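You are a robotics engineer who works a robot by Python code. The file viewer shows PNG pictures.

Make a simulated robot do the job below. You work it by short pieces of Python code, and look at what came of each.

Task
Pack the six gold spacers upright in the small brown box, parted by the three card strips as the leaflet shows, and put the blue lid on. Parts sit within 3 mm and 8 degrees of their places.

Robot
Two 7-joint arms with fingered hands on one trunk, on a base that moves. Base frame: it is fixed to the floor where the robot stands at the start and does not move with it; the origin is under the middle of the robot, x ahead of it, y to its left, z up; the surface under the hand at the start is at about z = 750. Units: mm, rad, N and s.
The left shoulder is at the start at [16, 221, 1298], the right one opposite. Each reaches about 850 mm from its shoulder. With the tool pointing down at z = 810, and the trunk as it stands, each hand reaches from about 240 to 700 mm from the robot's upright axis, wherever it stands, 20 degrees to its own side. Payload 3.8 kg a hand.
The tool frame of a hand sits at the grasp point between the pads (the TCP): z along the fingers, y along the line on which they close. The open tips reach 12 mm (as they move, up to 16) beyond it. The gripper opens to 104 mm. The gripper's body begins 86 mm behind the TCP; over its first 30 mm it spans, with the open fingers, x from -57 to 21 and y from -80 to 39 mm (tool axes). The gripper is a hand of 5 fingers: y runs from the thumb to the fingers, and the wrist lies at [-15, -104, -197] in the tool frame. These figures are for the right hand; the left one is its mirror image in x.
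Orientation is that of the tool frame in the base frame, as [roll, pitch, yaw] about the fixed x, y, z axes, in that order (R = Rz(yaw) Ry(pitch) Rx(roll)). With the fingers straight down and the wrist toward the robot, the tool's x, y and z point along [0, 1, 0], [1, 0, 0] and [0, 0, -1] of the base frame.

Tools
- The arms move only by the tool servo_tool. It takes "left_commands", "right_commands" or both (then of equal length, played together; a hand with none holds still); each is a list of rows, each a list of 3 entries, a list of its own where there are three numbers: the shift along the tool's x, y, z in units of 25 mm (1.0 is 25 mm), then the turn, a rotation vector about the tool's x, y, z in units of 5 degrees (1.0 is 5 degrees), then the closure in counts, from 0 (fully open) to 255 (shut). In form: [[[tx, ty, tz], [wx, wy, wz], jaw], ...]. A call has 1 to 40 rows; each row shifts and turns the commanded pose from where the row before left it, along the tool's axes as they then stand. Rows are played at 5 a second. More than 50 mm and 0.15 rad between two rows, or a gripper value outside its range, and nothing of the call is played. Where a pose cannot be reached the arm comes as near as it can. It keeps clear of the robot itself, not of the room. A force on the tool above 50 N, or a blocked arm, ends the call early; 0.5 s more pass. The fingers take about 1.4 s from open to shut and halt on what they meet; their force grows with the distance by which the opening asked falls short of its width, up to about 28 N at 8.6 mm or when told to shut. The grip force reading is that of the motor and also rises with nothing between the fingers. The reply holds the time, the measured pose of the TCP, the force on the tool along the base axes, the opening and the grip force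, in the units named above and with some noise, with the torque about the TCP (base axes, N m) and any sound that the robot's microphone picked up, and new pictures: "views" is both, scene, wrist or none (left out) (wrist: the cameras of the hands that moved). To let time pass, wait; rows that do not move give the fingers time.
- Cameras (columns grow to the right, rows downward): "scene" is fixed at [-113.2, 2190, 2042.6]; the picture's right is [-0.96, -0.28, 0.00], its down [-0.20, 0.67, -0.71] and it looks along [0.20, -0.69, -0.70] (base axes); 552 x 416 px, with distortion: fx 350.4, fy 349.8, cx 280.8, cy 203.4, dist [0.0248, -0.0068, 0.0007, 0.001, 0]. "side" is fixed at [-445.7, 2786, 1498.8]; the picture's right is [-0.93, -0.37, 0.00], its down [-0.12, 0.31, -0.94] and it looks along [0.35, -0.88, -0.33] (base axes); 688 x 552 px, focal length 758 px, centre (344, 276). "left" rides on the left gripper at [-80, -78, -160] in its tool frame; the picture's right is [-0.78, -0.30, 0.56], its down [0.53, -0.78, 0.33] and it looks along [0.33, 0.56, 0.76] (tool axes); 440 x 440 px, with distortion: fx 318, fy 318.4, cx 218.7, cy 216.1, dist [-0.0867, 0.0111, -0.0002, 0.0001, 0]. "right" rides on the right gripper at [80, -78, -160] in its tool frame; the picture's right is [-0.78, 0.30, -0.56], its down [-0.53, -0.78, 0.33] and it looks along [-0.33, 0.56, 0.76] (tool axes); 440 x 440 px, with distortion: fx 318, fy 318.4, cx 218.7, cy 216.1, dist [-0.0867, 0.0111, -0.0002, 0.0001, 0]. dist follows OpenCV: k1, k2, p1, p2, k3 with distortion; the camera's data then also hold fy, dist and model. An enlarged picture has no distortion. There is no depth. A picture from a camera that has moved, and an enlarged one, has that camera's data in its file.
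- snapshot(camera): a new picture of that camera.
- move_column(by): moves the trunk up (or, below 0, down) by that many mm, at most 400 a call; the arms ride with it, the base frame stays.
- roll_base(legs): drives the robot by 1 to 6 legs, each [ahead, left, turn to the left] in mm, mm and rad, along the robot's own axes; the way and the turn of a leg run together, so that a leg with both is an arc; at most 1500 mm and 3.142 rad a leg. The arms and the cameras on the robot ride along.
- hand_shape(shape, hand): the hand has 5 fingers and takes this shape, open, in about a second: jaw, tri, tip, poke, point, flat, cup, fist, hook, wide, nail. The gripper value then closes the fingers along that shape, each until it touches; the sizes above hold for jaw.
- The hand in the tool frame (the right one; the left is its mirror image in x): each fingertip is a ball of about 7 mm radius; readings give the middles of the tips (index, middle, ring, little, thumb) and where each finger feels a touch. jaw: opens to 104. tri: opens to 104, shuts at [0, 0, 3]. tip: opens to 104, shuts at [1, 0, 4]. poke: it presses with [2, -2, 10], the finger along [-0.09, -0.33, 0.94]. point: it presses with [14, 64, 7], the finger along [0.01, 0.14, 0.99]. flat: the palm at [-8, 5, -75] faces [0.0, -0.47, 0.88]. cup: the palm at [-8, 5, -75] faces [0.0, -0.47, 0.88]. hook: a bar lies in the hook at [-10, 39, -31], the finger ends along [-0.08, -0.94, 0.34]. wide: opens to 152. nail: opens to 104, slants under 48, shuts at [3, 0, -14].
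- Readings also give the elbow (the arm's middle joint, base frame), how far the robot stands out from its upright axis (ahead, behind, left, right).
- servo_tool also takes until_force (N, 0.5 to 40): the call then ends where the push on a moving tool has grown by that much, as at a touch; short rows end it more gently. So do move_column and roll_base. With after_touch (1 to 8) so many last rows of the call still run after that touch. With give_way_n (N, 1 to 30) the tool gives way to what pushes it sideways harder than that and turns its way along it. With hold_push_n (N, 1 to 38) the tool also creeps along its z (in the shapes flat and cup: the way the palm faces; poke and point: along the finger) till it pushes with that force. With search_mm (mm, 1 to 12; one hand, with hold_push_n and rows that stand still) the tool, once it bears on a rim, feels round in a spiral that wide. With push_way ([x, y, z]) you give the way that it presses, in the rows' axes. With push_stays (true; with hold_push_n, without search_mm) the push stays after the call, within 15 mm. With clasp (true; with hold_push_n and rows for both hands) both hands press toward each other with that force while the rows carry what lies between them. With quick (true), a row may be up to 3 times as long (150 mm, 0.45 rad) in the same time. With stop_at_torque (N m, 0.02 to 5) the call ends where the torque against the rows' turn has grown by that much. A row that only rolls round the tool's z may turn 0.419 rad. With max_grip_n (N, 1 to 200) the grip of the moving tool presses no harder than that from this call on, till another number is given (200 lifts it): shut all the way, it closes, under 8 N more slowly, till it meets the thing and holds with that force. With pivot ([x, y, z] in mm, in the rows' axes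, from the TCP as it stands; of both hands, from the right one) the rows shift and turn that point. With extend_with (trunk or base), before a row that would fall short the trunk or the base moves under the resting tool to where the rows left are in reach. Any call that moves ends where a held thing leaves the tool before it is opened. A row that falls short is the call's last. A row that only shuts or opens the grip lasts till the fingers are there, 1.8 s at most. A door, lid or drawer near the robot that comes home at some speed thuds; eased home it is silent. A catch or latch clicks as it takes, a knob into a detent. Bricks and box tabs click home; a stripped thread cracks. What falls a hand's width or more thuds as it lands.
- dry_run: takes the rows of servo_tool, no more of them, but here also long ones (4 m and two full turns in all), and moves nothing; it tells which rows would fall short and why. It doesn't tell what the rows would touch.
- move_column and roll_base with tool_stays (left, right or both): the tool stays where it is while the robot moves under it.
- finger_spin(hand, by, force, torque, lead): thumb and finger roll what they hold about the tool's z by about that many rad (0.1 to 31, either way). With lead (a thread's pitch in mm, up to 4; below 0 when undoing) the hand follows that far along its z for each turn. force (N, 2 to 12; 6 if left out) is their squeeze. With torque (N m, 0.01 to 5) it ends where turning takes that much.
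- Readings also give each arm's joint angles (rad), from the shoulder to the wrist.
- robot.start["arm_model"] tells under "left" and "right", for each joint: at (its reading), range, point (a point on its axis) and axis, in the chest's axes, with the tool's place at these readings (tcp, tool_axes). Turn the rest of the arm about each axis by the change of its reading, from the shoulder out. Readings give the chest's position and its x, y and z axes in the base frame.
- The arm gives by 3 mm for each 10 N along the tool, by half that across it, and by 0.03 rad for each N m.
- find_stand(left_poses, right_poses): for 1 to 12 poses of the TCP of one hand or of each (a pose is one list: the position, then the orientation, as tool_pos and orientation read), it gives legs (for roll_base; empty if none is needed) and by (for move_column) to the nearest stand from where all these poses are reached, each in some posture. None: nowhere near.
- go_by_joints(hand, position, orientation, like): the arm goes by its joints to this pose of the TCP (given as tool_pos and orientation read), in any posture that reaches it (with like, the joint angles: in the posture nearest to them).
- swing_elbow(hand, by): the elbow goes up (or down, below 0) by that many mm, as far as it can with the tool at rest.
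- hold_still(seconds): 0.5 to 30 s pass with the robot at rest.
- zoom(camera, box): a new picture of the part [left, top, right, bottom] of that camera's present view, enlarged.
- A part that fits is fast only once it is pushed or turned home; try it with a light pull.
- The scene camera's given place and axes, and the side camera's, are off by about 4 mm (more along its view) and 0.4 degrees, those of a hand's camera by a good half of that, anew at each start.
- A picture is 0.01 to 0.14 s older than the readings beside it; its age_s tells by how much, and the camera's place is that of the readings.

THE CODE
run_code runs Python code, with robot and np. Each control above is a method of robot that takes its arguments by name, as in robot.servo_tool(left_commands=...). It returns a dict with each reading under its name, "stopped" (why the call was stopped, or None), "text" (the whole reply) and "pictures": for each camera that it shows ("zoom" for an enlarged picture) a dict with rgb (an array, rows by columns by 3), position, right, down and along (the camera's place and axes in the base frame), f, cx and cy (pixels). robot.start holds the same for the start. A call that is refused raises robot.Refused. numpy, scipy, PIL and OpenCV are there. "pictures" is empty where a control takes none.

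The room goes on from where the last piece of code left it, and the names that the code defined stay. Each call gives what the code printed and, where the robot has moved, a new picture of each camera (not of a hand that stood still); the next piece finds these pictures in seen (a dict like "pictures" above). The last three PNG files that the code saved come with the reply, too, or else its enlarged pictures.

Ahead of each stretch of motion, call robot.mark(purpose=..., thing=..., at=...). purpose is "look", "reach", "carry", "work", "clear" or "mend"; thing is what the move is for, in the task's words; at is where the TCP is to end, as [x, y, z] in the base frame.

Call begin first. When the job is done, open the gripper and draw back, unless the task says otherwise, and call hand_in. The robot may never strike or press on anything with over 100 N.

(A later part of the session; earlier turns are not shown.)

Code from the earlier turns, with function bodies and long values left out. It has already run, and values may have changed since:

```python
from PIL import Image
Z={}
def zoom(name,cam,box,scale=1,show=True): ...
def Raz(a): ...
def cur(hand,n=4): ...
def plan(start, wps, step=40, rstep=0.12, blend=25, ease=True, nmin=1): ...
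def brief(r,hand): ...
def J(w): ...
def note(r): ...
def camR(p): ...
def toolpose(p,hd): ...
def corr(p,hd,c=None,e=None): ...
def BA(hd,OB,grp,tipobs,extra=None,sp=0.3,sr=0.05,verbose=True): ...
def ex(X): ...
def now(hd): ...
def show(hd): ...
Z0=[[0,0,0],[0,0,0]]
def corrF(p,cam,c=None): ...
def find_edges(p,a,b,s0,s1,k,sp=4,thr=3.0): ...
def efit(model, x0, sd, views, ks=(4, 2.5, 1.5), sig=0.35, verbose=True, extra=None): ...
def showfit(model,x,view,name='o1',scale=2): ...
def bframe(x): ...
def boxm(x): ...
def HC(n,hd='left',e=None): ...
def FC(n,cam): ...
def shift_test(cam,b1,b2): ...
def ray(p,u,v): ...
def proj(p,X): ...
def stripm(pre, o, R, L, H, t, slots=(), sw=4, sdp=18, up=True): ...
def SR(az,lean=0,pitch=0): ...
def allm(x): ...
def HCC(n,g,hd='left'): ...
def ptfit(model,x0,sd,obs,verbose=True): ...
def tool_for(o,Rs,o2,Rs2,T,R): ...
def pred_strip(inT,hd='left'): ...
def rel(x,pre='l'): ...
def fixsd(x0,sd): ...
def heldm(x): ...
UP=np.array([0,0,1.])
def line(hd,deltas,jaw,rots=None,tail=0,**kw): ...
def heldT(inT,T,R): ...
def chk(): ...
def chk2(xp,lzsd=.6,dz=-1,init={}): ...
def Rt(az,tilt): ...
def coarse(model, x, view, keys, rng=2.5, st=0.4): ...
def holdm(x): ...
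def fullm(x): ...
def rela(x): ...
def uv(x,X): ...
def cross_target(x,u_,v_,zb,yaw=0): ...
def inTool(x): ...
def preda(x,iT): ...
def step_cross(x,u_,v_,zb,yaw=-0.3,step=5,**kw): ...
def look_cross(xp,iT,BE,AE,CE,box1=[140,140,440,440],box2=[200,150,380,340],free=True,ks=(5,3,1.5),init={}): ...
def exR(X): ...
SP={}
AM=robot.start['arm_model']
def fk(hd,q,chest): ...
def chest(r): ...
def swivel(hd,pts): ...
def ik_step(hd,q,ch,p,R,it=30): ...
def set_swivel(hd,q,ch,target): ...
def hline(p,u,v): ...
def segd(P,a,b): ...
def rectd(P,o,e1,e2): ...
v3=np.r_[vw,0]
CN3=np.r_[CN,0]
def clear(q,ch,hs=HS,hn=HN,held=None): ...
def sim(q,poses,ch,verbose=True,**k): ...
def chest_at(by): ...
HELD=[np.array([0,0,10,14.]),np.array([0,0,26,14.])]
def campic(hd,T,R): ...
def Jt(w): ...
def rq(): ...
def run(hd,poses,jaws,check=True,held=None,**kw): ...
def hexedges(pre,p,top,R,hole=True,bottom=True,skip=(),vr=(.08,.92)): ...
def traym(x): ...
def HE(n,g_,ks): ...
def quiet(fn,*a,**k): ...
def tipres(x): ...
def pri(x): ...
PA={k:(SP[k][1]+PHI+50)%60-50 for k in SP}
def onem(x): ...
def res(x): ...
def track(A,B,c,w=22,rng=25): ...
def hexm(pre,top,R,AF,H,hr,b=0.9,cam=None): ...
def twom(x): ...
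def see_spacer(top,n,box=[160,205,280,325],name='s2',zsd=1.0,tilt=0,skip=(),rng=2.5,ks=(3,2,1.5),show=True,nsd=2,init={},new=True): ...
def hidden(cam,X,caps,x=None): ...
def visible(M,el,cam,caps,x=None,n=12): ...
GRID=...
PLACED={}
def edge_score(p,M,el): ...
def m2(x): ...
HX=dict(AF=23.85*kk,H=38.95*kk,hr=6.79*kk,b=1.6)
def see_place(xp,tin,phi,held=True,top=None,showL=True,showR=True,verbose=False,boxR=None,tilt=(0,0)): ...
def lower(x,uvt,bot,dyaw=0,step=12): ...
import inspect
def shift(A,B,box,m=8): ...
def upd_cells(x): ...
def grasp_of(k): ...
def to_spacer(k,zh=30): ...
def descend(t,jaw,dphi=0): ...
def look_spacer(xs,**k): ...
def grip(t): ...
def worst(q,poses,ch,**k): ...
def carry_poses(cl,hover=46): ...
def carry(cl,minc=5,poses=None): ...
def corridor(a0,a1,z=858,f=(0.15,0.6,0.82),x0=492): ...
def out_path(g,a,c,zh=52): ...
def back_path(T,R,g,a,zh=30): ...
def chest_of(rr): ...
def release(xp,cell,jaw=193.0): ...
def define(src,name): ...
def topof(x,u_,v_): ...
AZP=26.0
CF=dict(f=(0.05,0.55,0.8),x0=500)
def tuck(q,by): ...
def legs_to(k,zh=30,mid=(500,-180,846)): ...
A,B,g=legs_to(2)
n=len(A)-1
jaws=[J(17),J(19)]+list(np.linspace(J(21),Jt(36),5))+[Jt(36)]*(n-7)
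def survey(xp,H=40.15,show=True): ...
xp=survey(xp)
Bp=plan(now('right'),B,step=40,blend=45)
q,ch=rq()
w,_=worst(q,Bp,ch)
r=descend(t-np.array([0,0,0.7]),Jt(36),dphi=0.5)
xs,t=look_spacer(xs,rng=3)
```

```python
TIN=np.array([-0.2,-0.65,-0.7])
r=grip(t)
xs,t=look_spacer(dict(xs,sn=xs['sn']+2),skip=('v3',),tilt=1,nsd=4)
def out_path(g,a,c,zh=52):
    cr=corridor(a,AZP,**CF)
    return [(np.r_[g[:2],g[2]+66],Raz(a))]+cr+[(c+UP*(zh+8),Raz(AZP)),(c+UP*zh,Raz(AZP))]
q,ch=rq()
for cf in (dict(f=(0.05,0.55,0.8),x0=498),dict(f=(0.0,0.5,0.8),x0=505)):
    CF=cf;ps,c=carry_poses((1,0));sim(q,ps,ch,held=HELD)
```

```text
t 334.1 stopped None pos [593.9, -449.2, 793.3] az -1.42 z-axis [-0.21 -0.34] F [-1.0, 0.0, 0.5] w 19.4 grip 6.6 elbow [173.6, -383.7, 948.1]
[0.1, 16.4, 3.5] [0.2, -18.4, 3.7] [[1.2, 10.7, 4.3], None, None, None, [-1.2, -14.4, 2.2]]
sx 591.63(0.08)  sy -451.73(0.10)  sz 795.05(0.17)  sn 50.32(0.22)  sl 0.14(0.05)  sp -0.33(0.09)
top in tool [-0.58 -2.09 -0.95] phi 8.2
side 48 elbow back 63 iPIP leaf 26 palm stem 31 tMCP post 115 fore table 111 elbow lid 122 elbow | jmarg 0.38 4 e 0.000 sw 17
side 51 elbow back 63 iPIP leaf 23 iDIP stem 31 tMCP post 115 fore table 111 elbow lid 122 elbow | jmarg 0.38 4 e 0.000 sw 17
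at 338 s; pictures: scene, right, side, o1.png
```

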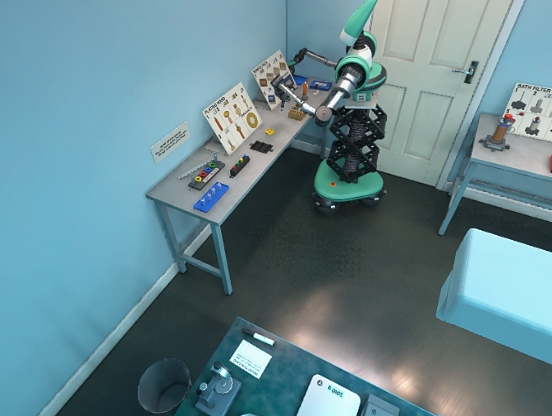

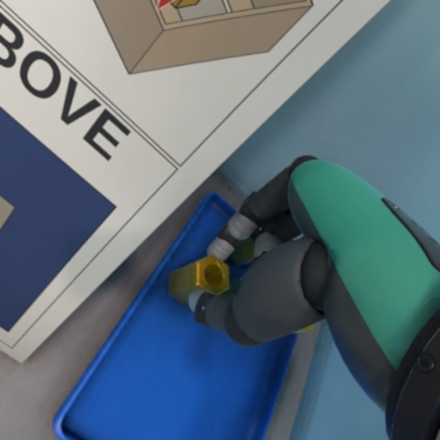

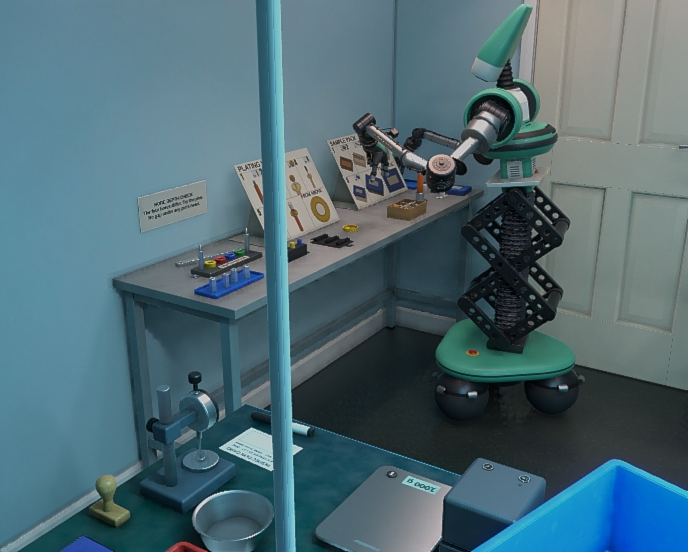

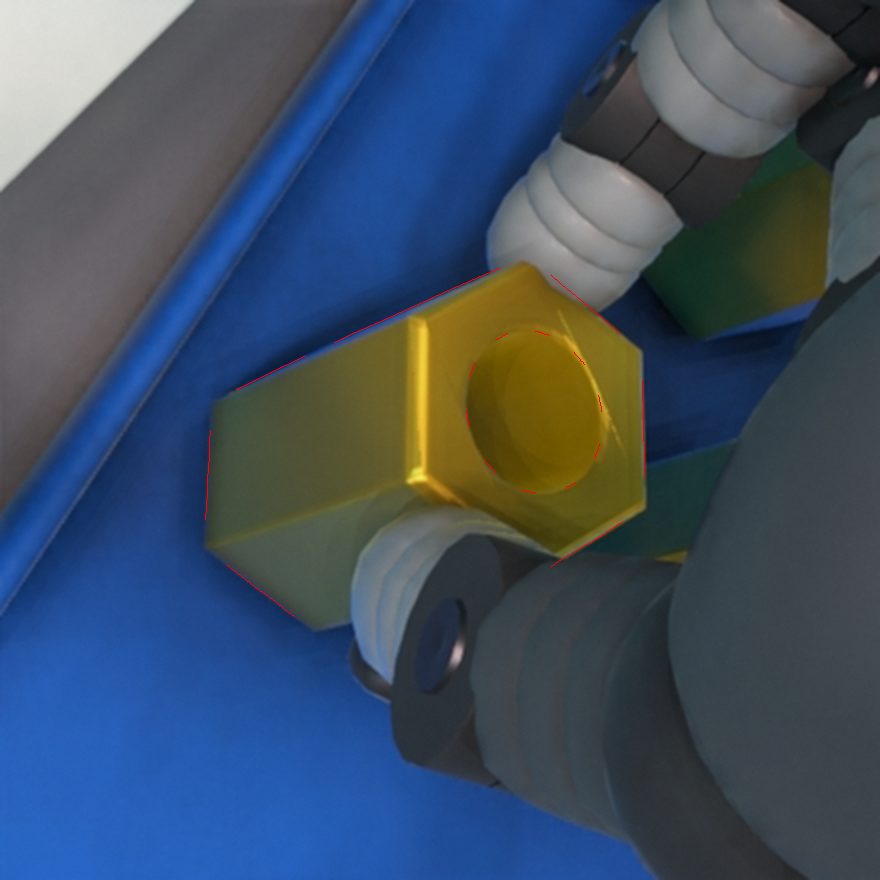

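```python
CF=dict(f=(0.05,0.55,0.8),x0=498)
r=carry((1,0),minc=15)
if r: xp=see_place(xp,t,7.0)
```

```text
side 48 elbow back 63 iPIP leaf 26 palm stem 31 tMCP post 115 fore table 111 elbow lid 122 elbow | jmarg 0.38 4 e 0.000 sw 17
t 345.3 stopped None pos [411.1, 24.3, 849.7] az 25.97 z-axis [0.39 0.06] F [0.2, 0.2, -1.4] w 18.6 grip 6.3 elbow [147.8, -267.6, 888.5]
right now [410.61  24.1  848.8 ] az 26.11 zaxis [0.33 0.16]
[0.1, 16.4, 3.5] [0.2, -18.4, 3.7] [[0.5, 11.0, 4.4], None, None, None, [-1.0, -13.2, 3.0]]
right only top [19.73  0.92 93.86] bottom [19.88  1.16 54.36] flats off leaflet 0.5 tilt -0.4 0.2
both top [20.61  0.75 92.85] bottom [20.35  1.16 53.35] flats off leaflet 0.7 tilt 0.0 0.7
box [391.78  27.15 -10.58] R off [ 1.84  1.84 -0.53] strips [ -0.31  -0.62 -23.16  -2.04  24.14  -0.03] tin [-1.41 -0.95  0.67] phi 6.0
at 350 s; pictures: scene, right, side, o1.png, o2.png
```

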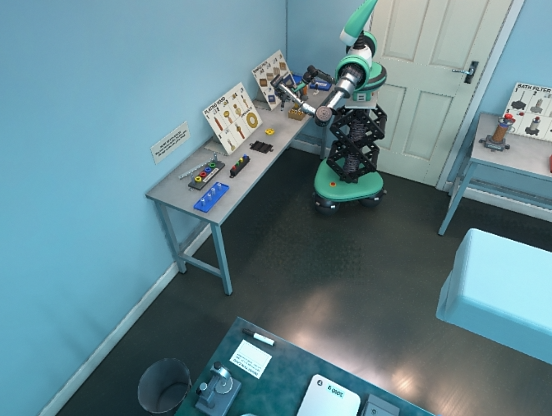

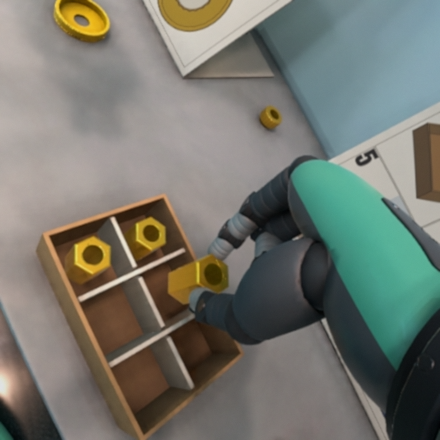

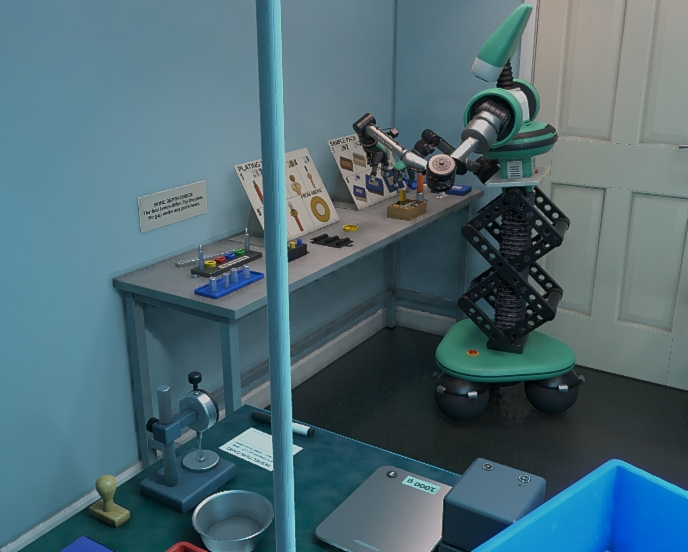

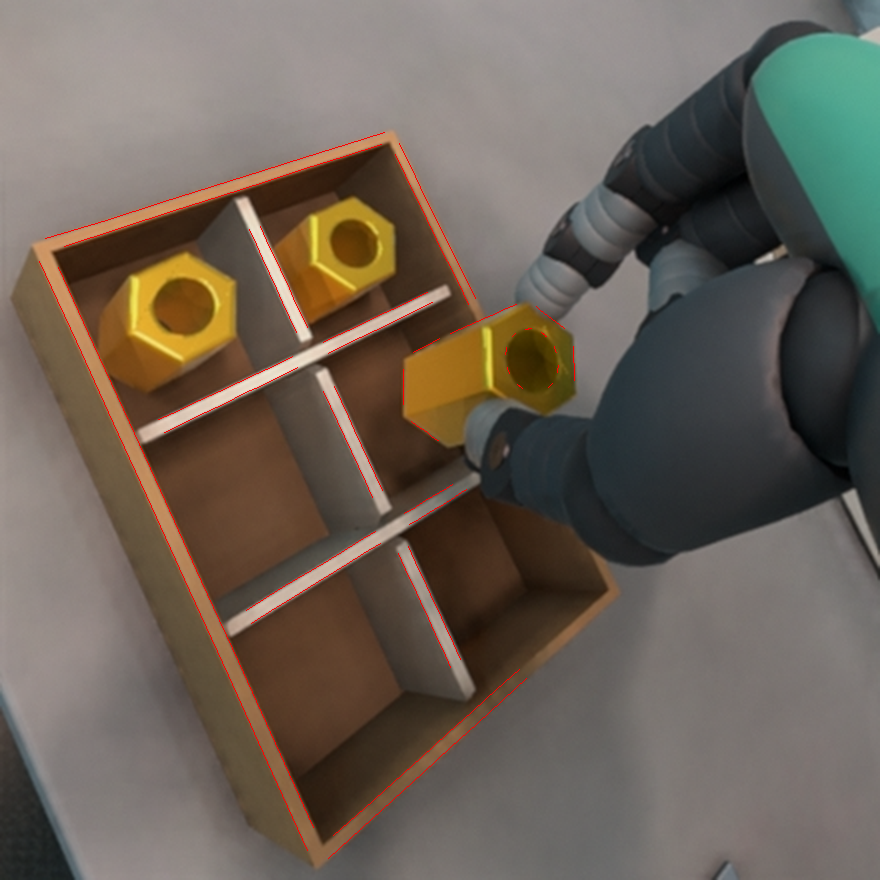

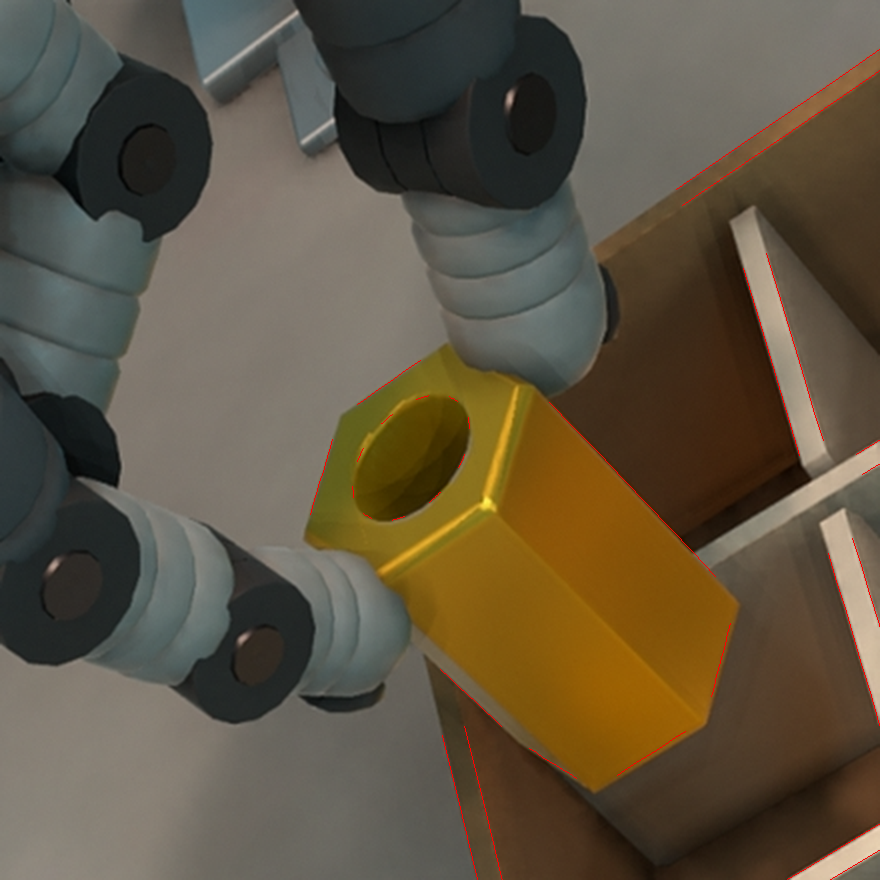

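```python
r=lower(xp,(23.0,0.3),12.0,dyaw=-1.0)
xp=see_place(xp,xp['tin'],xp['phi'])
```

```text
t 354.3 stopped None pos [416.3, 22.5, 806.3] az 25.22 z-axis [0.19 0.09] F [0.5, 0.5, -0.5] w 17.3 grip 5.8 elbow [130.1, -272.9, 885.2]
right now [414.69  23.26 806.02] az 25.27 zaxis [0.23 0.15]
[0.1, 16.4, 3.5] [0.1, -17.7, 3.4] [[0.8, 12.4, 4.2], None, None, None, [-0.7, -12.6, 3.9]]
right only top [24.57 -0.02 50.41] bottom [24.92  0.34 10.91] flats off leaflet -1.4 tilt -0.7 0.2
both top [24.39 -0.03 50.69] bottom [24.12  0.37 11.19] flats off leaflet -1.2 tilt 0.1 0.7
box [391.81  27.11 -10.6 ] R off [ 1.7   0.6  -0.45] strips [ -0.32  -0.64 -23.14  -2.    24.15  -0.01] tin [-0.91 -1.1   0.37] phi 7.1
at 359 s; pictures: scene, right, side, o1.png, o2.png
```

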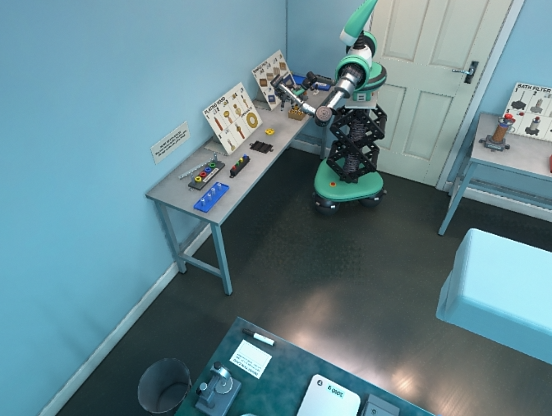

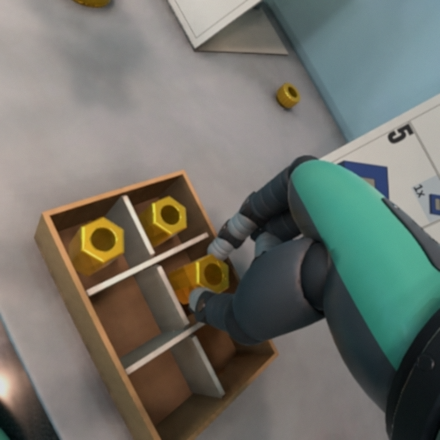

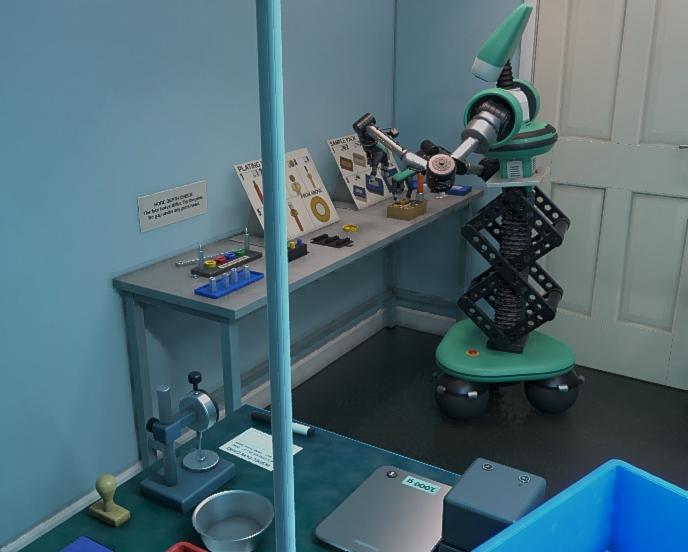

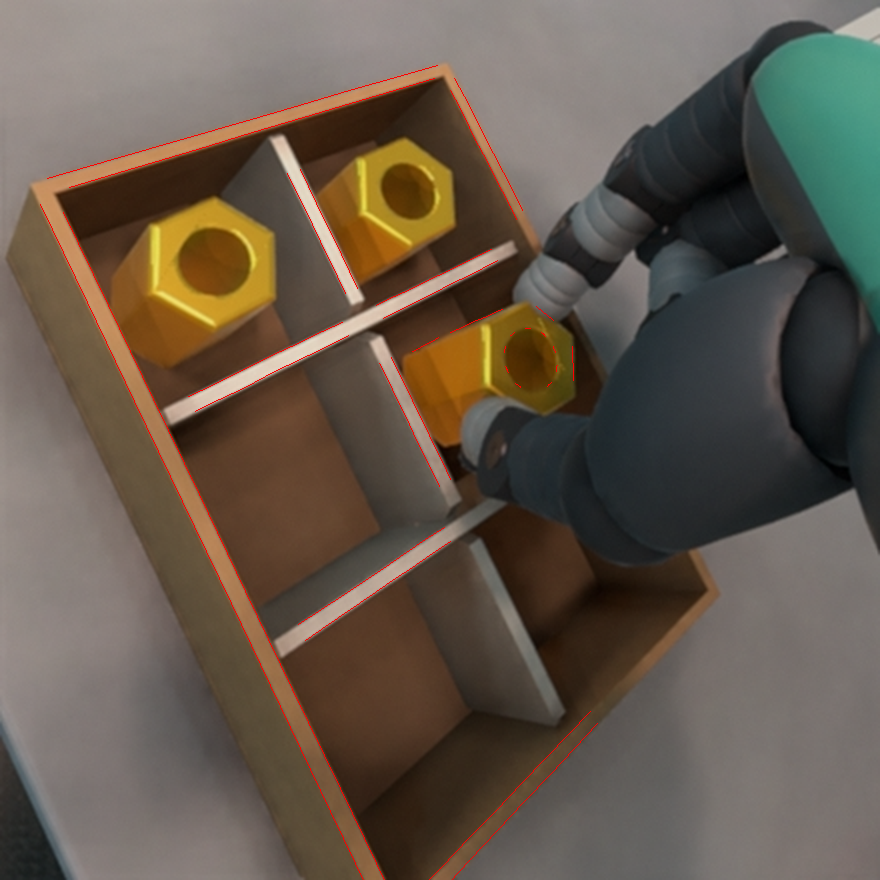

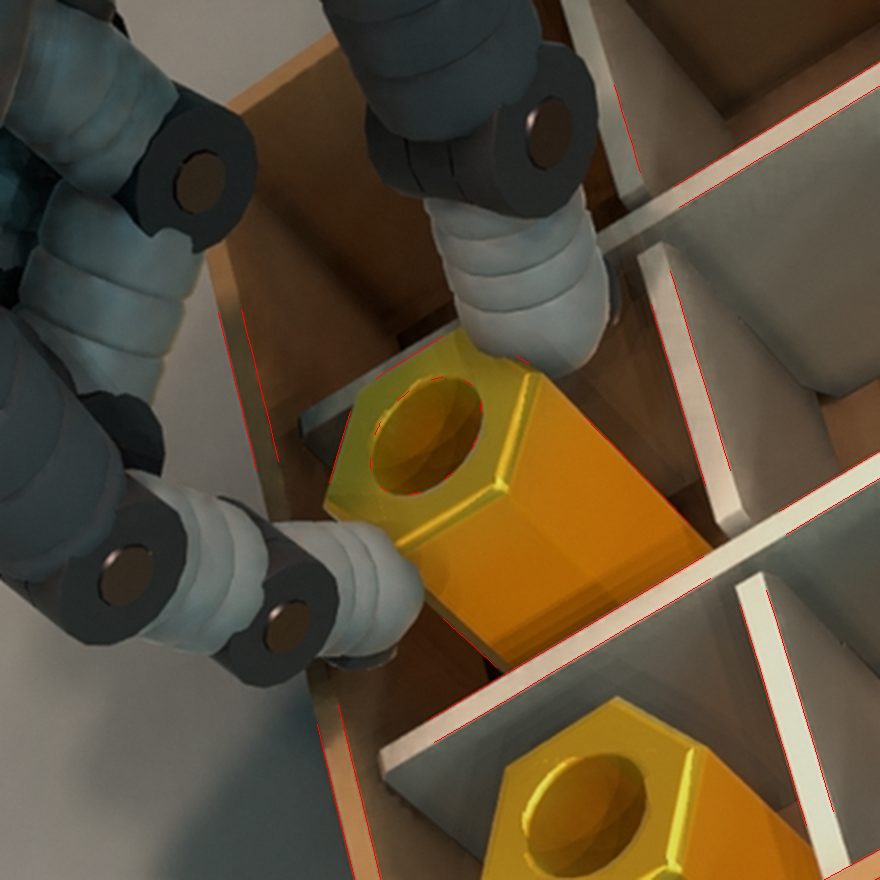

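```python
r=lower(xp,(22.9,0.0),8.5)
xp=see_place(xp,xp['tin'],xp['phi'],showR=False)
```

```text
t 361.9 stopped None pos [412.9, 22.3, 803.7] az 25.22 z-axis [0.19 0.09] F [-0.1, -0.6, -0.6] w 19.1 grip 6.0 elbow [130.6, -273.3, 884.6]
right now [414.12  21.48 803.14] az 25.13 zaxis [0.17 0.11]
[0.1, 16.4, 3.5] [-1.5, -18.6, 3.4] [[0.7, 11.8, 3.8], None, None, None, [-2.3, -11.8, 3.1]]
right only top [22.59 -0.01 48.78] bottom [21.87 -0.24  9.29] flats off leaflet -0.7 tilt 1.1 0.2
both top [22.43 -0.02 49.04] bottom [21.2  -0.21  9.56] flats off leaflet -0.7 tilt 1.7 0.6
box [391.79  27.11 -10.6 ] R off [-0.    2.8   0.57] strips [ -0.31  -0.62 -23.12  -1.96  24.15  -0.01] tin [-1.04 -0.84 -0.  ] phi 6.4
at 366 s; pictures: scene, side, o2.png
```

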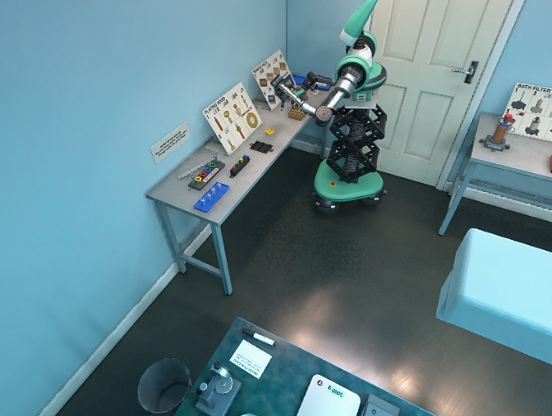

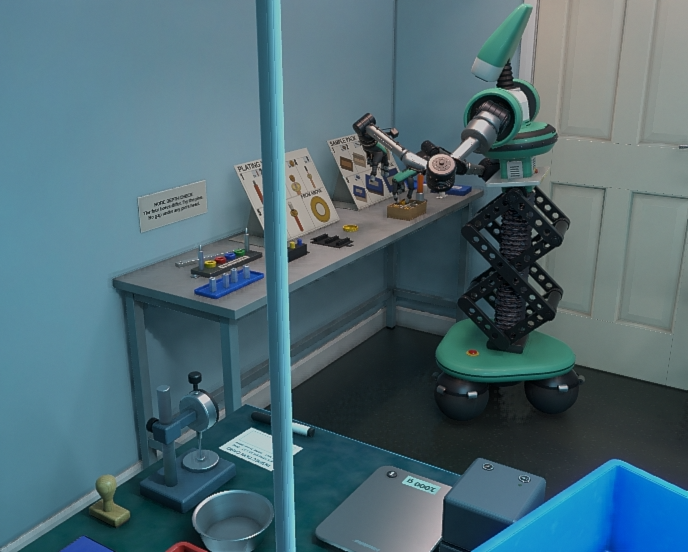

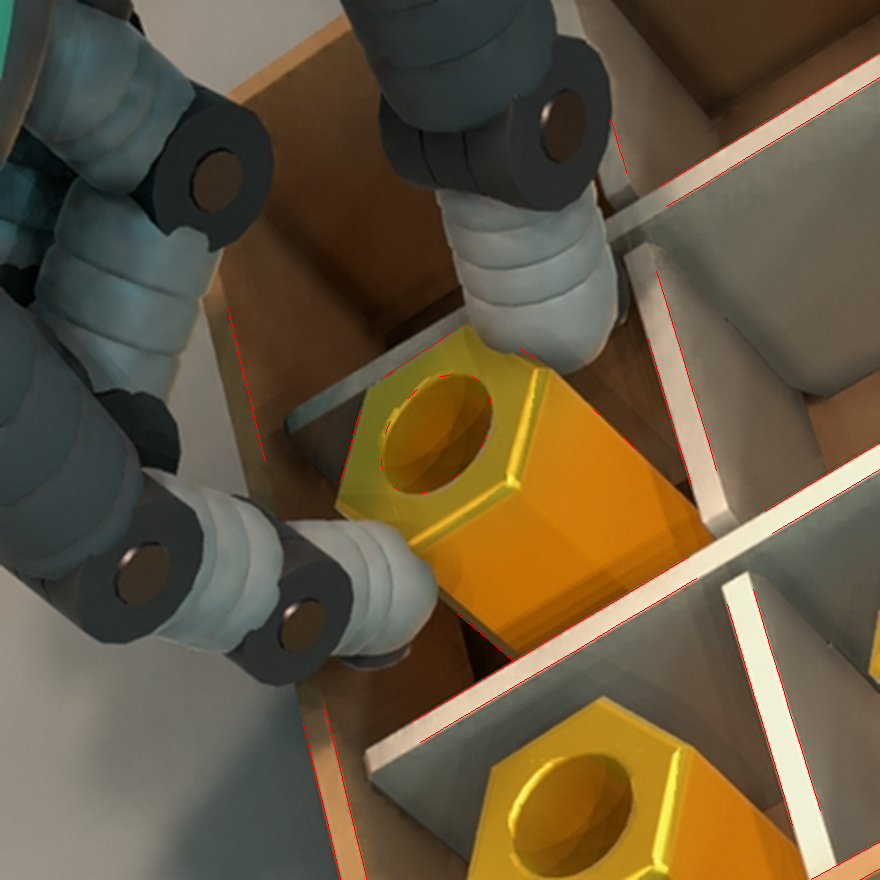

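```python
def release(xp,cell,jaw=193.0,d=None):
    T,R=now('right');c,u,v=bframe(xp);tp=uv(xp,np.array([xp['sx'],xp['sy'],xp['sz']]))
    pre=[]
    if d is not None:
        dd=u*d[0]+v*d[1]+UP*d[2];pre=[[[float(z) for z in R.inv().apply(dd)/25],[0,0,0],255.0],Z0+[255.0],Z0+[255.0]];tp=tp+np.array(d)
    else: robot.mark(purpose='clear',thing='gold spacer',at=(T+UP*14).round(1).tolist())
    r=note(robot.servo_tool(right_commands=pre+[Z0+[jaw]],views='none'));brief(r,'right');print(r['right_fingertips'][0],r['right_fingertips'][4],r.get('right_touch'))
    x=see_place(xp,None,xp['sn']+4,held=False,top=topof(xp,tp[0],tp[1]),rng=2.1)
    PLACED[cell]=(round(float(x['mid'][0]),1),round(float(x['mid'][1]),1),round(float(x['off']),1));print(PLACED)
    return x
xp=release(xp,(1,0),d=(0.6,0,-0.4))
```

```text
t 370.6 stopped None pos [413.9, 22.5, 803.5] az 25.22 z-axis [0.19 0.09] F [0.0, -0.2, -0.8] w 24.0 grip 0.0 elbow [130.6, -273.3, 884.6]
[-0.5, 19.9, 3.7] [-1.0, -20.3, 2.7] [[-4.8, 24.7, 7.6], None, None, None, None]
right only top [20.09  0.19 39.5 ] bottom [20.09  0.19  0.  ] flats off leaflet 5.2 tilt 0.0 0.0
both top [19.64  0.27 39.37] bottom [19.64  0.27 -0.13] flats off leaflet 4.8 tilt 0.0 0.0
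box [391.83  27.17 -10.59] R off [0.58 2.57 1.67] strips [ -0.32  -0.62 -23.16  -2.08  24.15  -0.02] tin [ 0.01 -0.7   8.75] phi 1.0
{(1, 1): (22.7, 46.1, 3.1), (-1, 1): (-24.1, 47.2, 5.1), (1, 0): (19.6, 0.3, 4.8)}
at 374 s; pictures: scene, right, side, o1.png, o2.png
```

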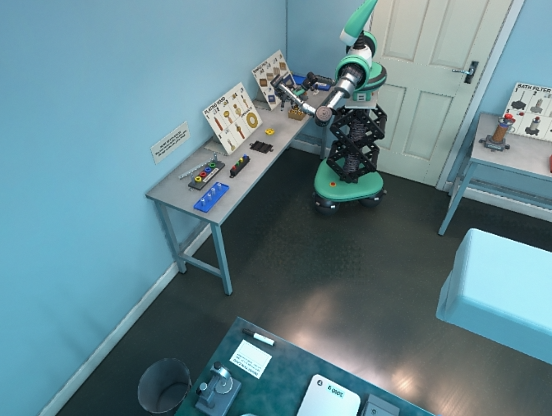

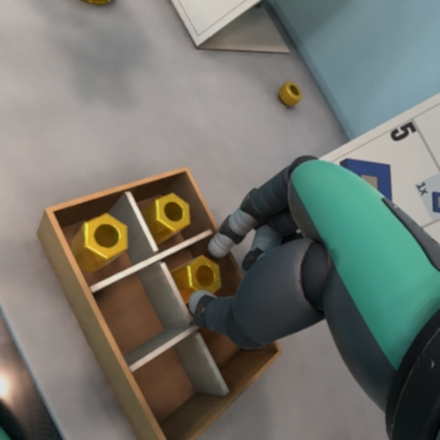

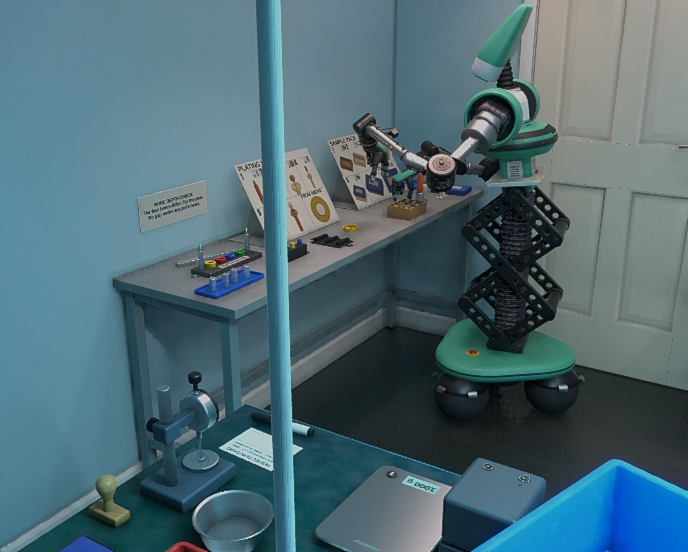

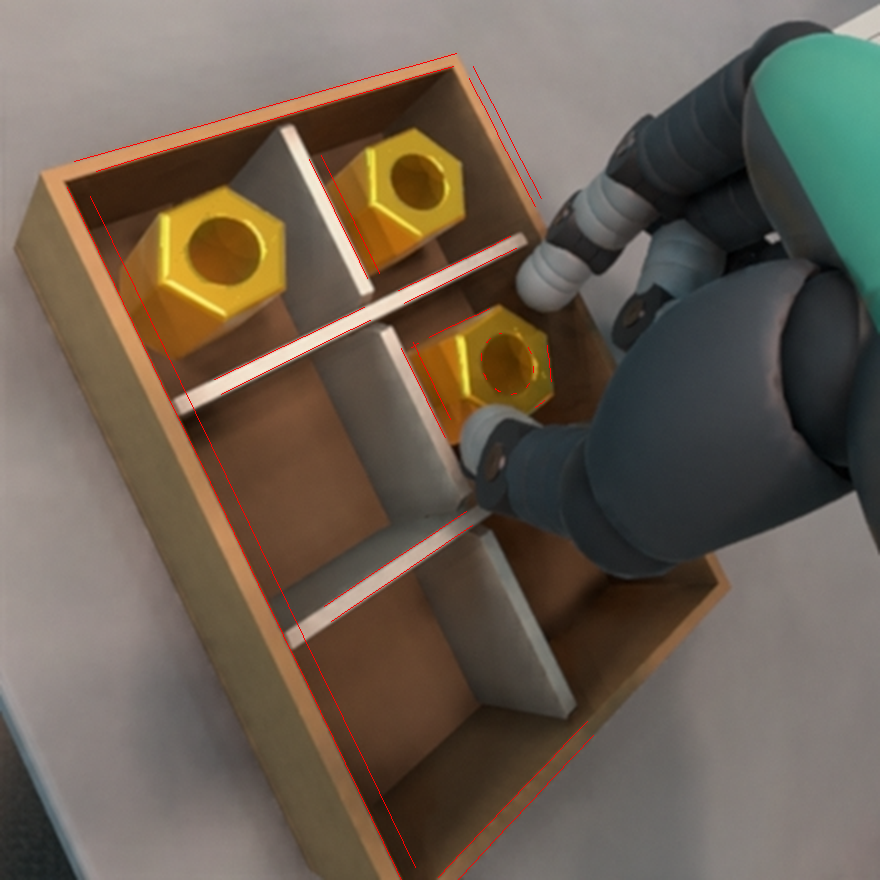

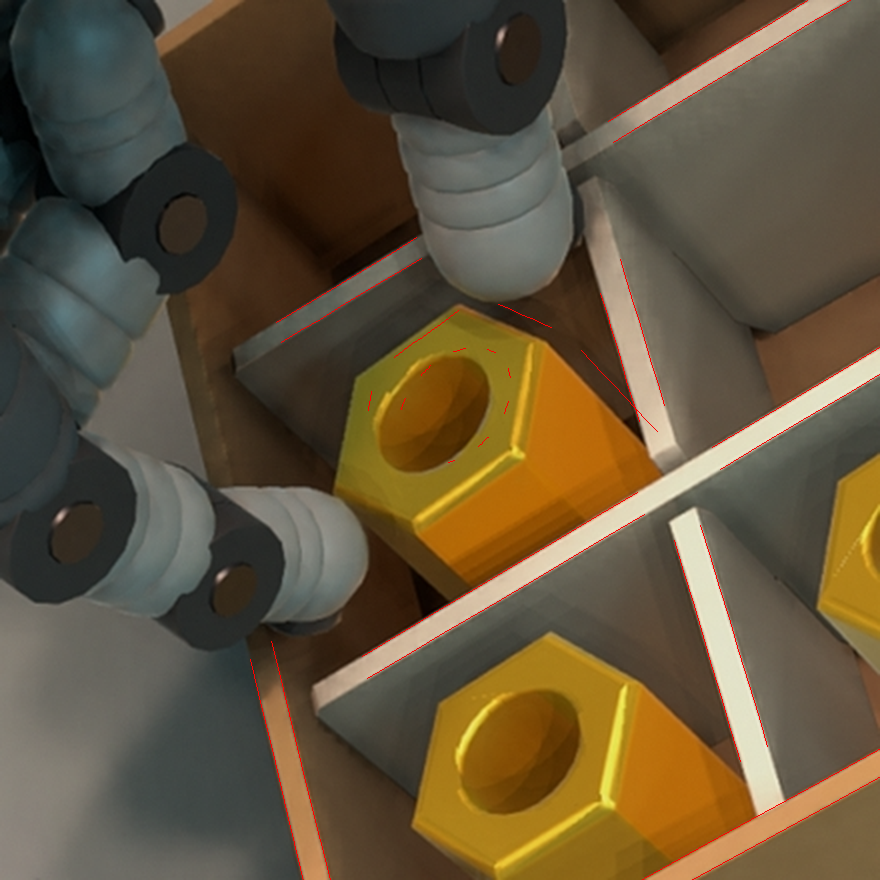

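```python
src=inspect.getsource(see_place)
old="y=coarse(fullm,x0,vR,[('bx','by')],rng=3.2);x0['ex']=x0['bx']-y['bx'];x0['ey']=x0['by']-y['by']"
assert old in src
src=src.replace(old,"x0['ex']=1.7;x0['ey']=1.6;y=coarse(fullm,x0,vR,[('bx','by')],rng=2.8);x0['ex']+=x0['bx']-y['bx'];x0['ey']+=x0['by']-y['by']")
define(src,'see_place')
xp=see_place(xp,None,xp['sn'],held=False,top=topof(xp,22.8,0.2),rng=1.5)
PLACED[(1,0)]=(round(float(xp['mid'][0]),1),round(float(xp['mid'][1]),1),round(float(xp['off']),1))
```

```text
right only top [22.54  0.26 39.5 ] bottom [22.54  0.26  0.  ] flats off leaflet 4.5 tilt 0.0 0.0
both top [21.94  0.16 40.02] bottom [21.94  0.16  0.52] flats off leaflet 5.8 tilt 0.0 0.0
box [391.84  27.08 -10.59] R off [3.53 1.9  1.69] strips [ -0.31  -0.62 -23.17  -2.08  24.15  -0.02] tin [ 0.37 -1.32  8.13] phi -0.0
at 379 s; pictures: o1.png, o2.png
```

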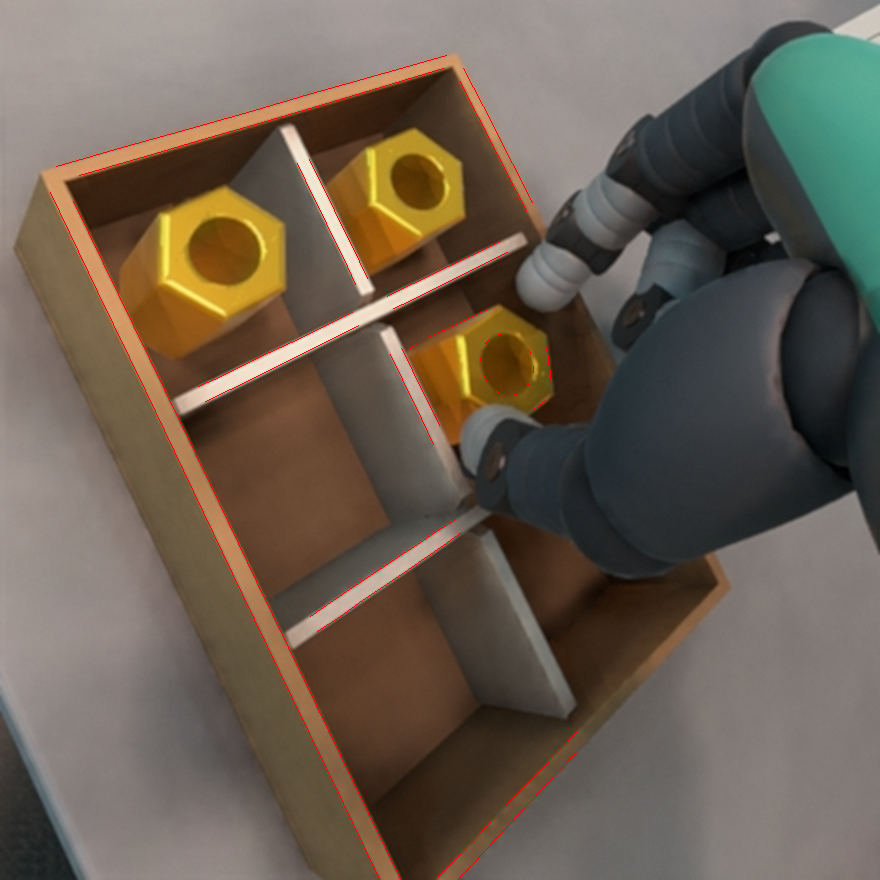

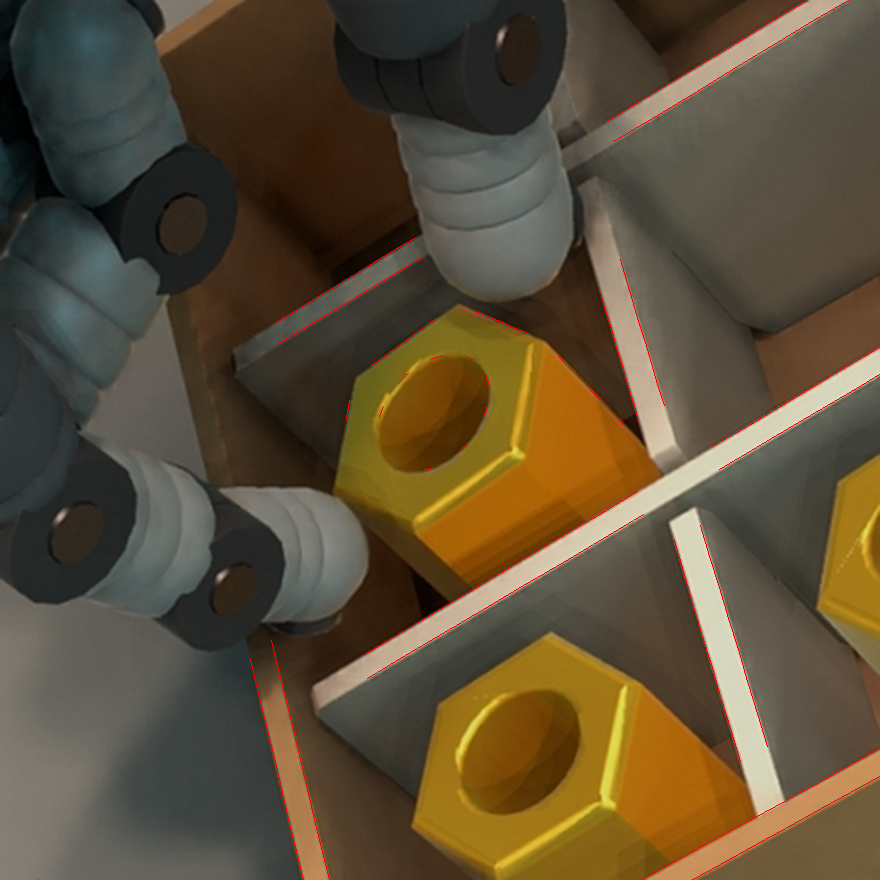

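```python
xp={k:v for k,v in xp.items() if k!='_v'};AZP=24.5
for k in (4,3,1): SP[k]=(SP[k][0]+np.array([-1.0,1.5,0]),SP[k][1]+0.5);PA[k]+=0.5
q,ch=rq();print('sw',swivel('right',fk('right',q,ch)[2]))
for cf in (dict(f=(0.05,0.55,0.8),x0=498),dict(f=(0.0,0.4,0.7),x0=512),dict(f=(-0.1,0.3,0.6),x0=515),dict(f=(-0.1,0.1,0.35),x0=518)):
    CF=cf;poses,g=to_spacer(4);print(cf,end=' ');qe=sim(q,poses+[(g,Raz(PA[4]))],ch);print(qe.round(2))
print(AM['right']['range'])
```

```text
sw (np.float64(21.267678027434457), np.float64(371.50140635393785))
{'f': (0.05, 0.55, 0.8), 'x0': 498} side 17 lPIP(602, -534, 836) back 38 iPIP leaf 22 cam stem 27 tMCP post 116 fore table 114 elbow lid 121 elbow | jmarg 0.38 4 e 0.000 sw 31
[ 0.67  0.61 -0.01  1.1   0.28 -1.1   0.4 ]
{'f': (0.0, 0.4, 0.7), 'x0': 512} side 17 lPIP(602, -534, 836) back 38 iPIP leaf 20 iDIP stem 28 tMCP post 115 fore table 113 elbow lid 122 elbow | jmarg 0.38 4 e 0.000 sw 30
[ 0.67  0.6   0.    1.1   0.27 -1.11  0.39]
{'f': (-0.1, 0.3, 0.6), 'x0': 515} side 17 lPIP(602, -534, 836) back 38 iPIP leaf 20 iDIP stem 30 tMCP post 114 fore table 113 elbow lid 122 elbow | jmarg 0.38 4 e 0.000 sw 30
[ 0.67  0.59  0.02  1.1   0.26 -1.11  0.39]
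{'f': (-0.1, 0.1, 0.35), 'x0': 518} side 17 lPIP(602, -534, 835) back 38 iPIP leaf 19 iDIP(514, -356, 846) stem 35 tMCP post 109 fore table 113 elbow lid 123 elbow | jmarg 0.3 6 e 0.000 sw 28
[ 0.67  0.58  0.03  1.1   0.25 -1.11  0.38]
[[-1.15192, 2.96706], [-0.40143, 2.56563], [-2.56563, 2.56563], [0.03491, 2.51327], [-2.86234, 2.86234], [-2.00713, 2.00713], [-3.00197, 3.00197]]
at 383 s; pictures: none, as the robot has not moved
```

```python
def elbow_min(q,poses):
    m=1e9
    for p,R in poses:
        q,e=ik_step('right',q,ch,p,R);pts=fk('right',q,ch)[2];m=min(m,(pts[3]-CN3)@v3-72)
    return m
CF=dict(f=(0.0,0.45,0.75),x0=508);poses,g=to_spacer(4);em=elbow_min(q,poses);print('elbow',em)
if em>=35:
    robot.mark(purpose='reach',thing='gold spacer',at=g.round(1).tolist())
    n=len(poses)-1;jaws=[193.0]*3+list(np.linspace(188,Jt(36),4))+[Jt(36)]*(n-7)
    r=run('right',poses,jaws,max_grip_n=6)
    xp=survey(xp);upd_cells(xp)
    k=4;xs,t=look_spacer(dict(sx=SP[k][0][0],sy=SP[k][0][1],sz=SP[k][0][2],sn=SP[k][1]),rng=4)
```

```text
elbow 63.087496398329364
side 17 lPIP(602, -534, 836) back 38 iPIP leaf 22 iDIP stem 27 tMCP post 116 fore table 114 elbow lid 121 elbow | jmarg 0.38 4 e 0.000 sw 31
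t 390.8 stopped None pos [607.0, -534.0, 824.7] az -35.23 z-axis [0.06 0.03] F [-0.9, 0.5, 0.6] w 35.7 grip 0.0 elbow [201.1, -388.1, 976.2]
right now [ 606.92 -533.12  823.98] az -35.25 zaxis [0.03 0.01]
[0.6, 25.6, 4.0] [-0.6, -26.9, 2.9] None
box [391.75  27.12 -10.58] strips [ -0.28  -0.62 -23.18  -2.1   24.15  -0.03]
(1, 1) u,v [22.7 46. ] err 1.2 flats off 3.1
(-1, 1) u,v [-24.1  47.2] err 0.6 flats off 5.3
(1, 0) u,v [21.9  0.2] err 1.6 flats off 5.8
sx 601.93(0.02)  sy -532.57(0.09)  sz 794.53(0.15)  sn 9.90(0.23)
top in tool [-2.59 -4.47 29.96] phi 14.9
at 398 s; pictures: scene, right, side, sv.png, o1.png
```

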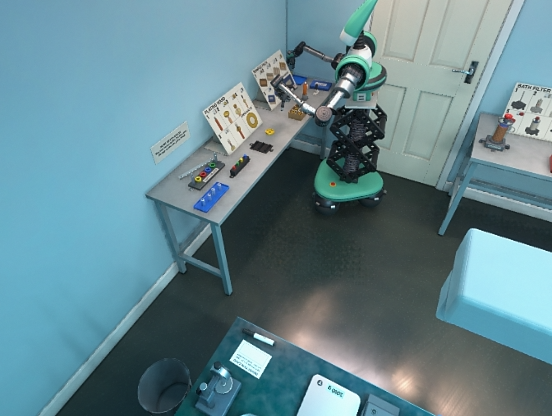

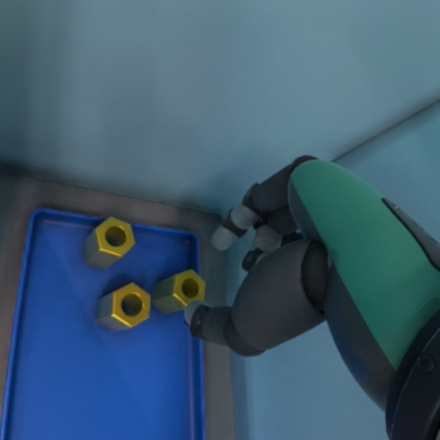

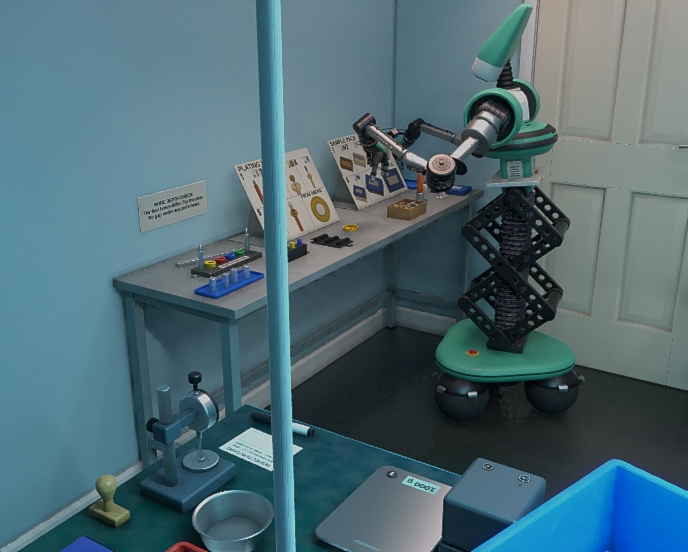

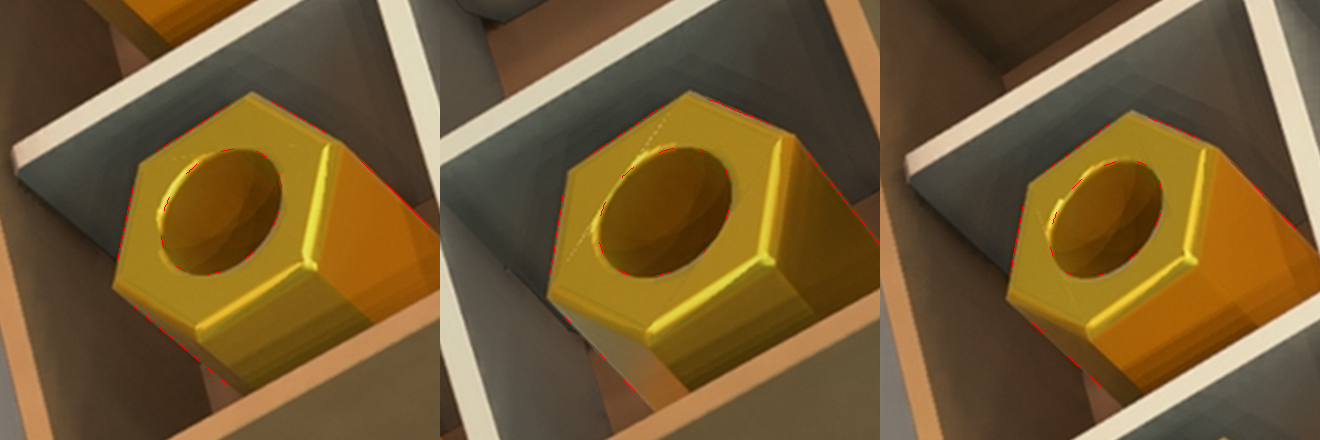

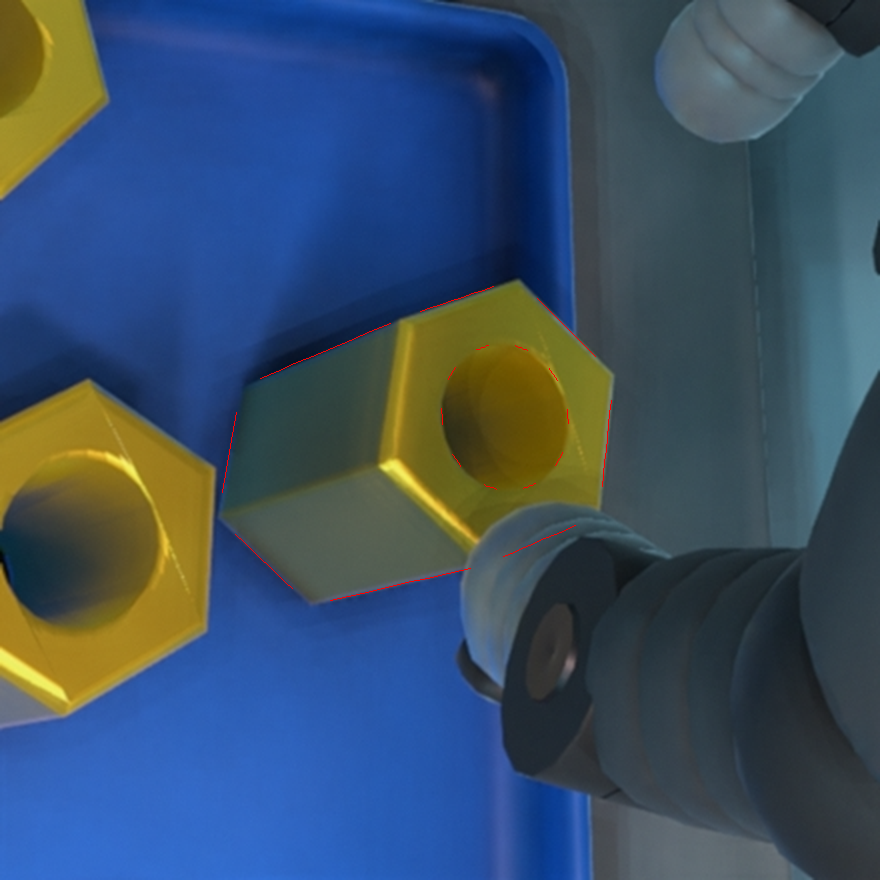

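```python
r=descend(t-np.array([0,0,0.3]),Jt(36),dphi=-2.5)
xs,t=look_spacer(xs,rng=3)
```

```text
t 402.5 stopped None pos [601.5, -533.0, 795.1] az -37.57 z-axis [-0.01 -0.07] F [0.3, -1.1, -0.1] w 35.7 grip 0.1 elbow [195.2, -382.4, 968.8]
right now [ 600.88 -532.88  795.02] az -37.69 zaxis [-0.05 -0.07]
[0.6, 25.6, 4.0] [-0.6, -26.9, 2.9] None
sx 600.90(0.02)  sy -532.32(0.08)  sz 794.65(0.11)  sn 10.00(0.20)
top in tool [ 0.59 -0.35  0.28] phi 12.3
at 404 s; pictures: scene, right, side, o1.png
```

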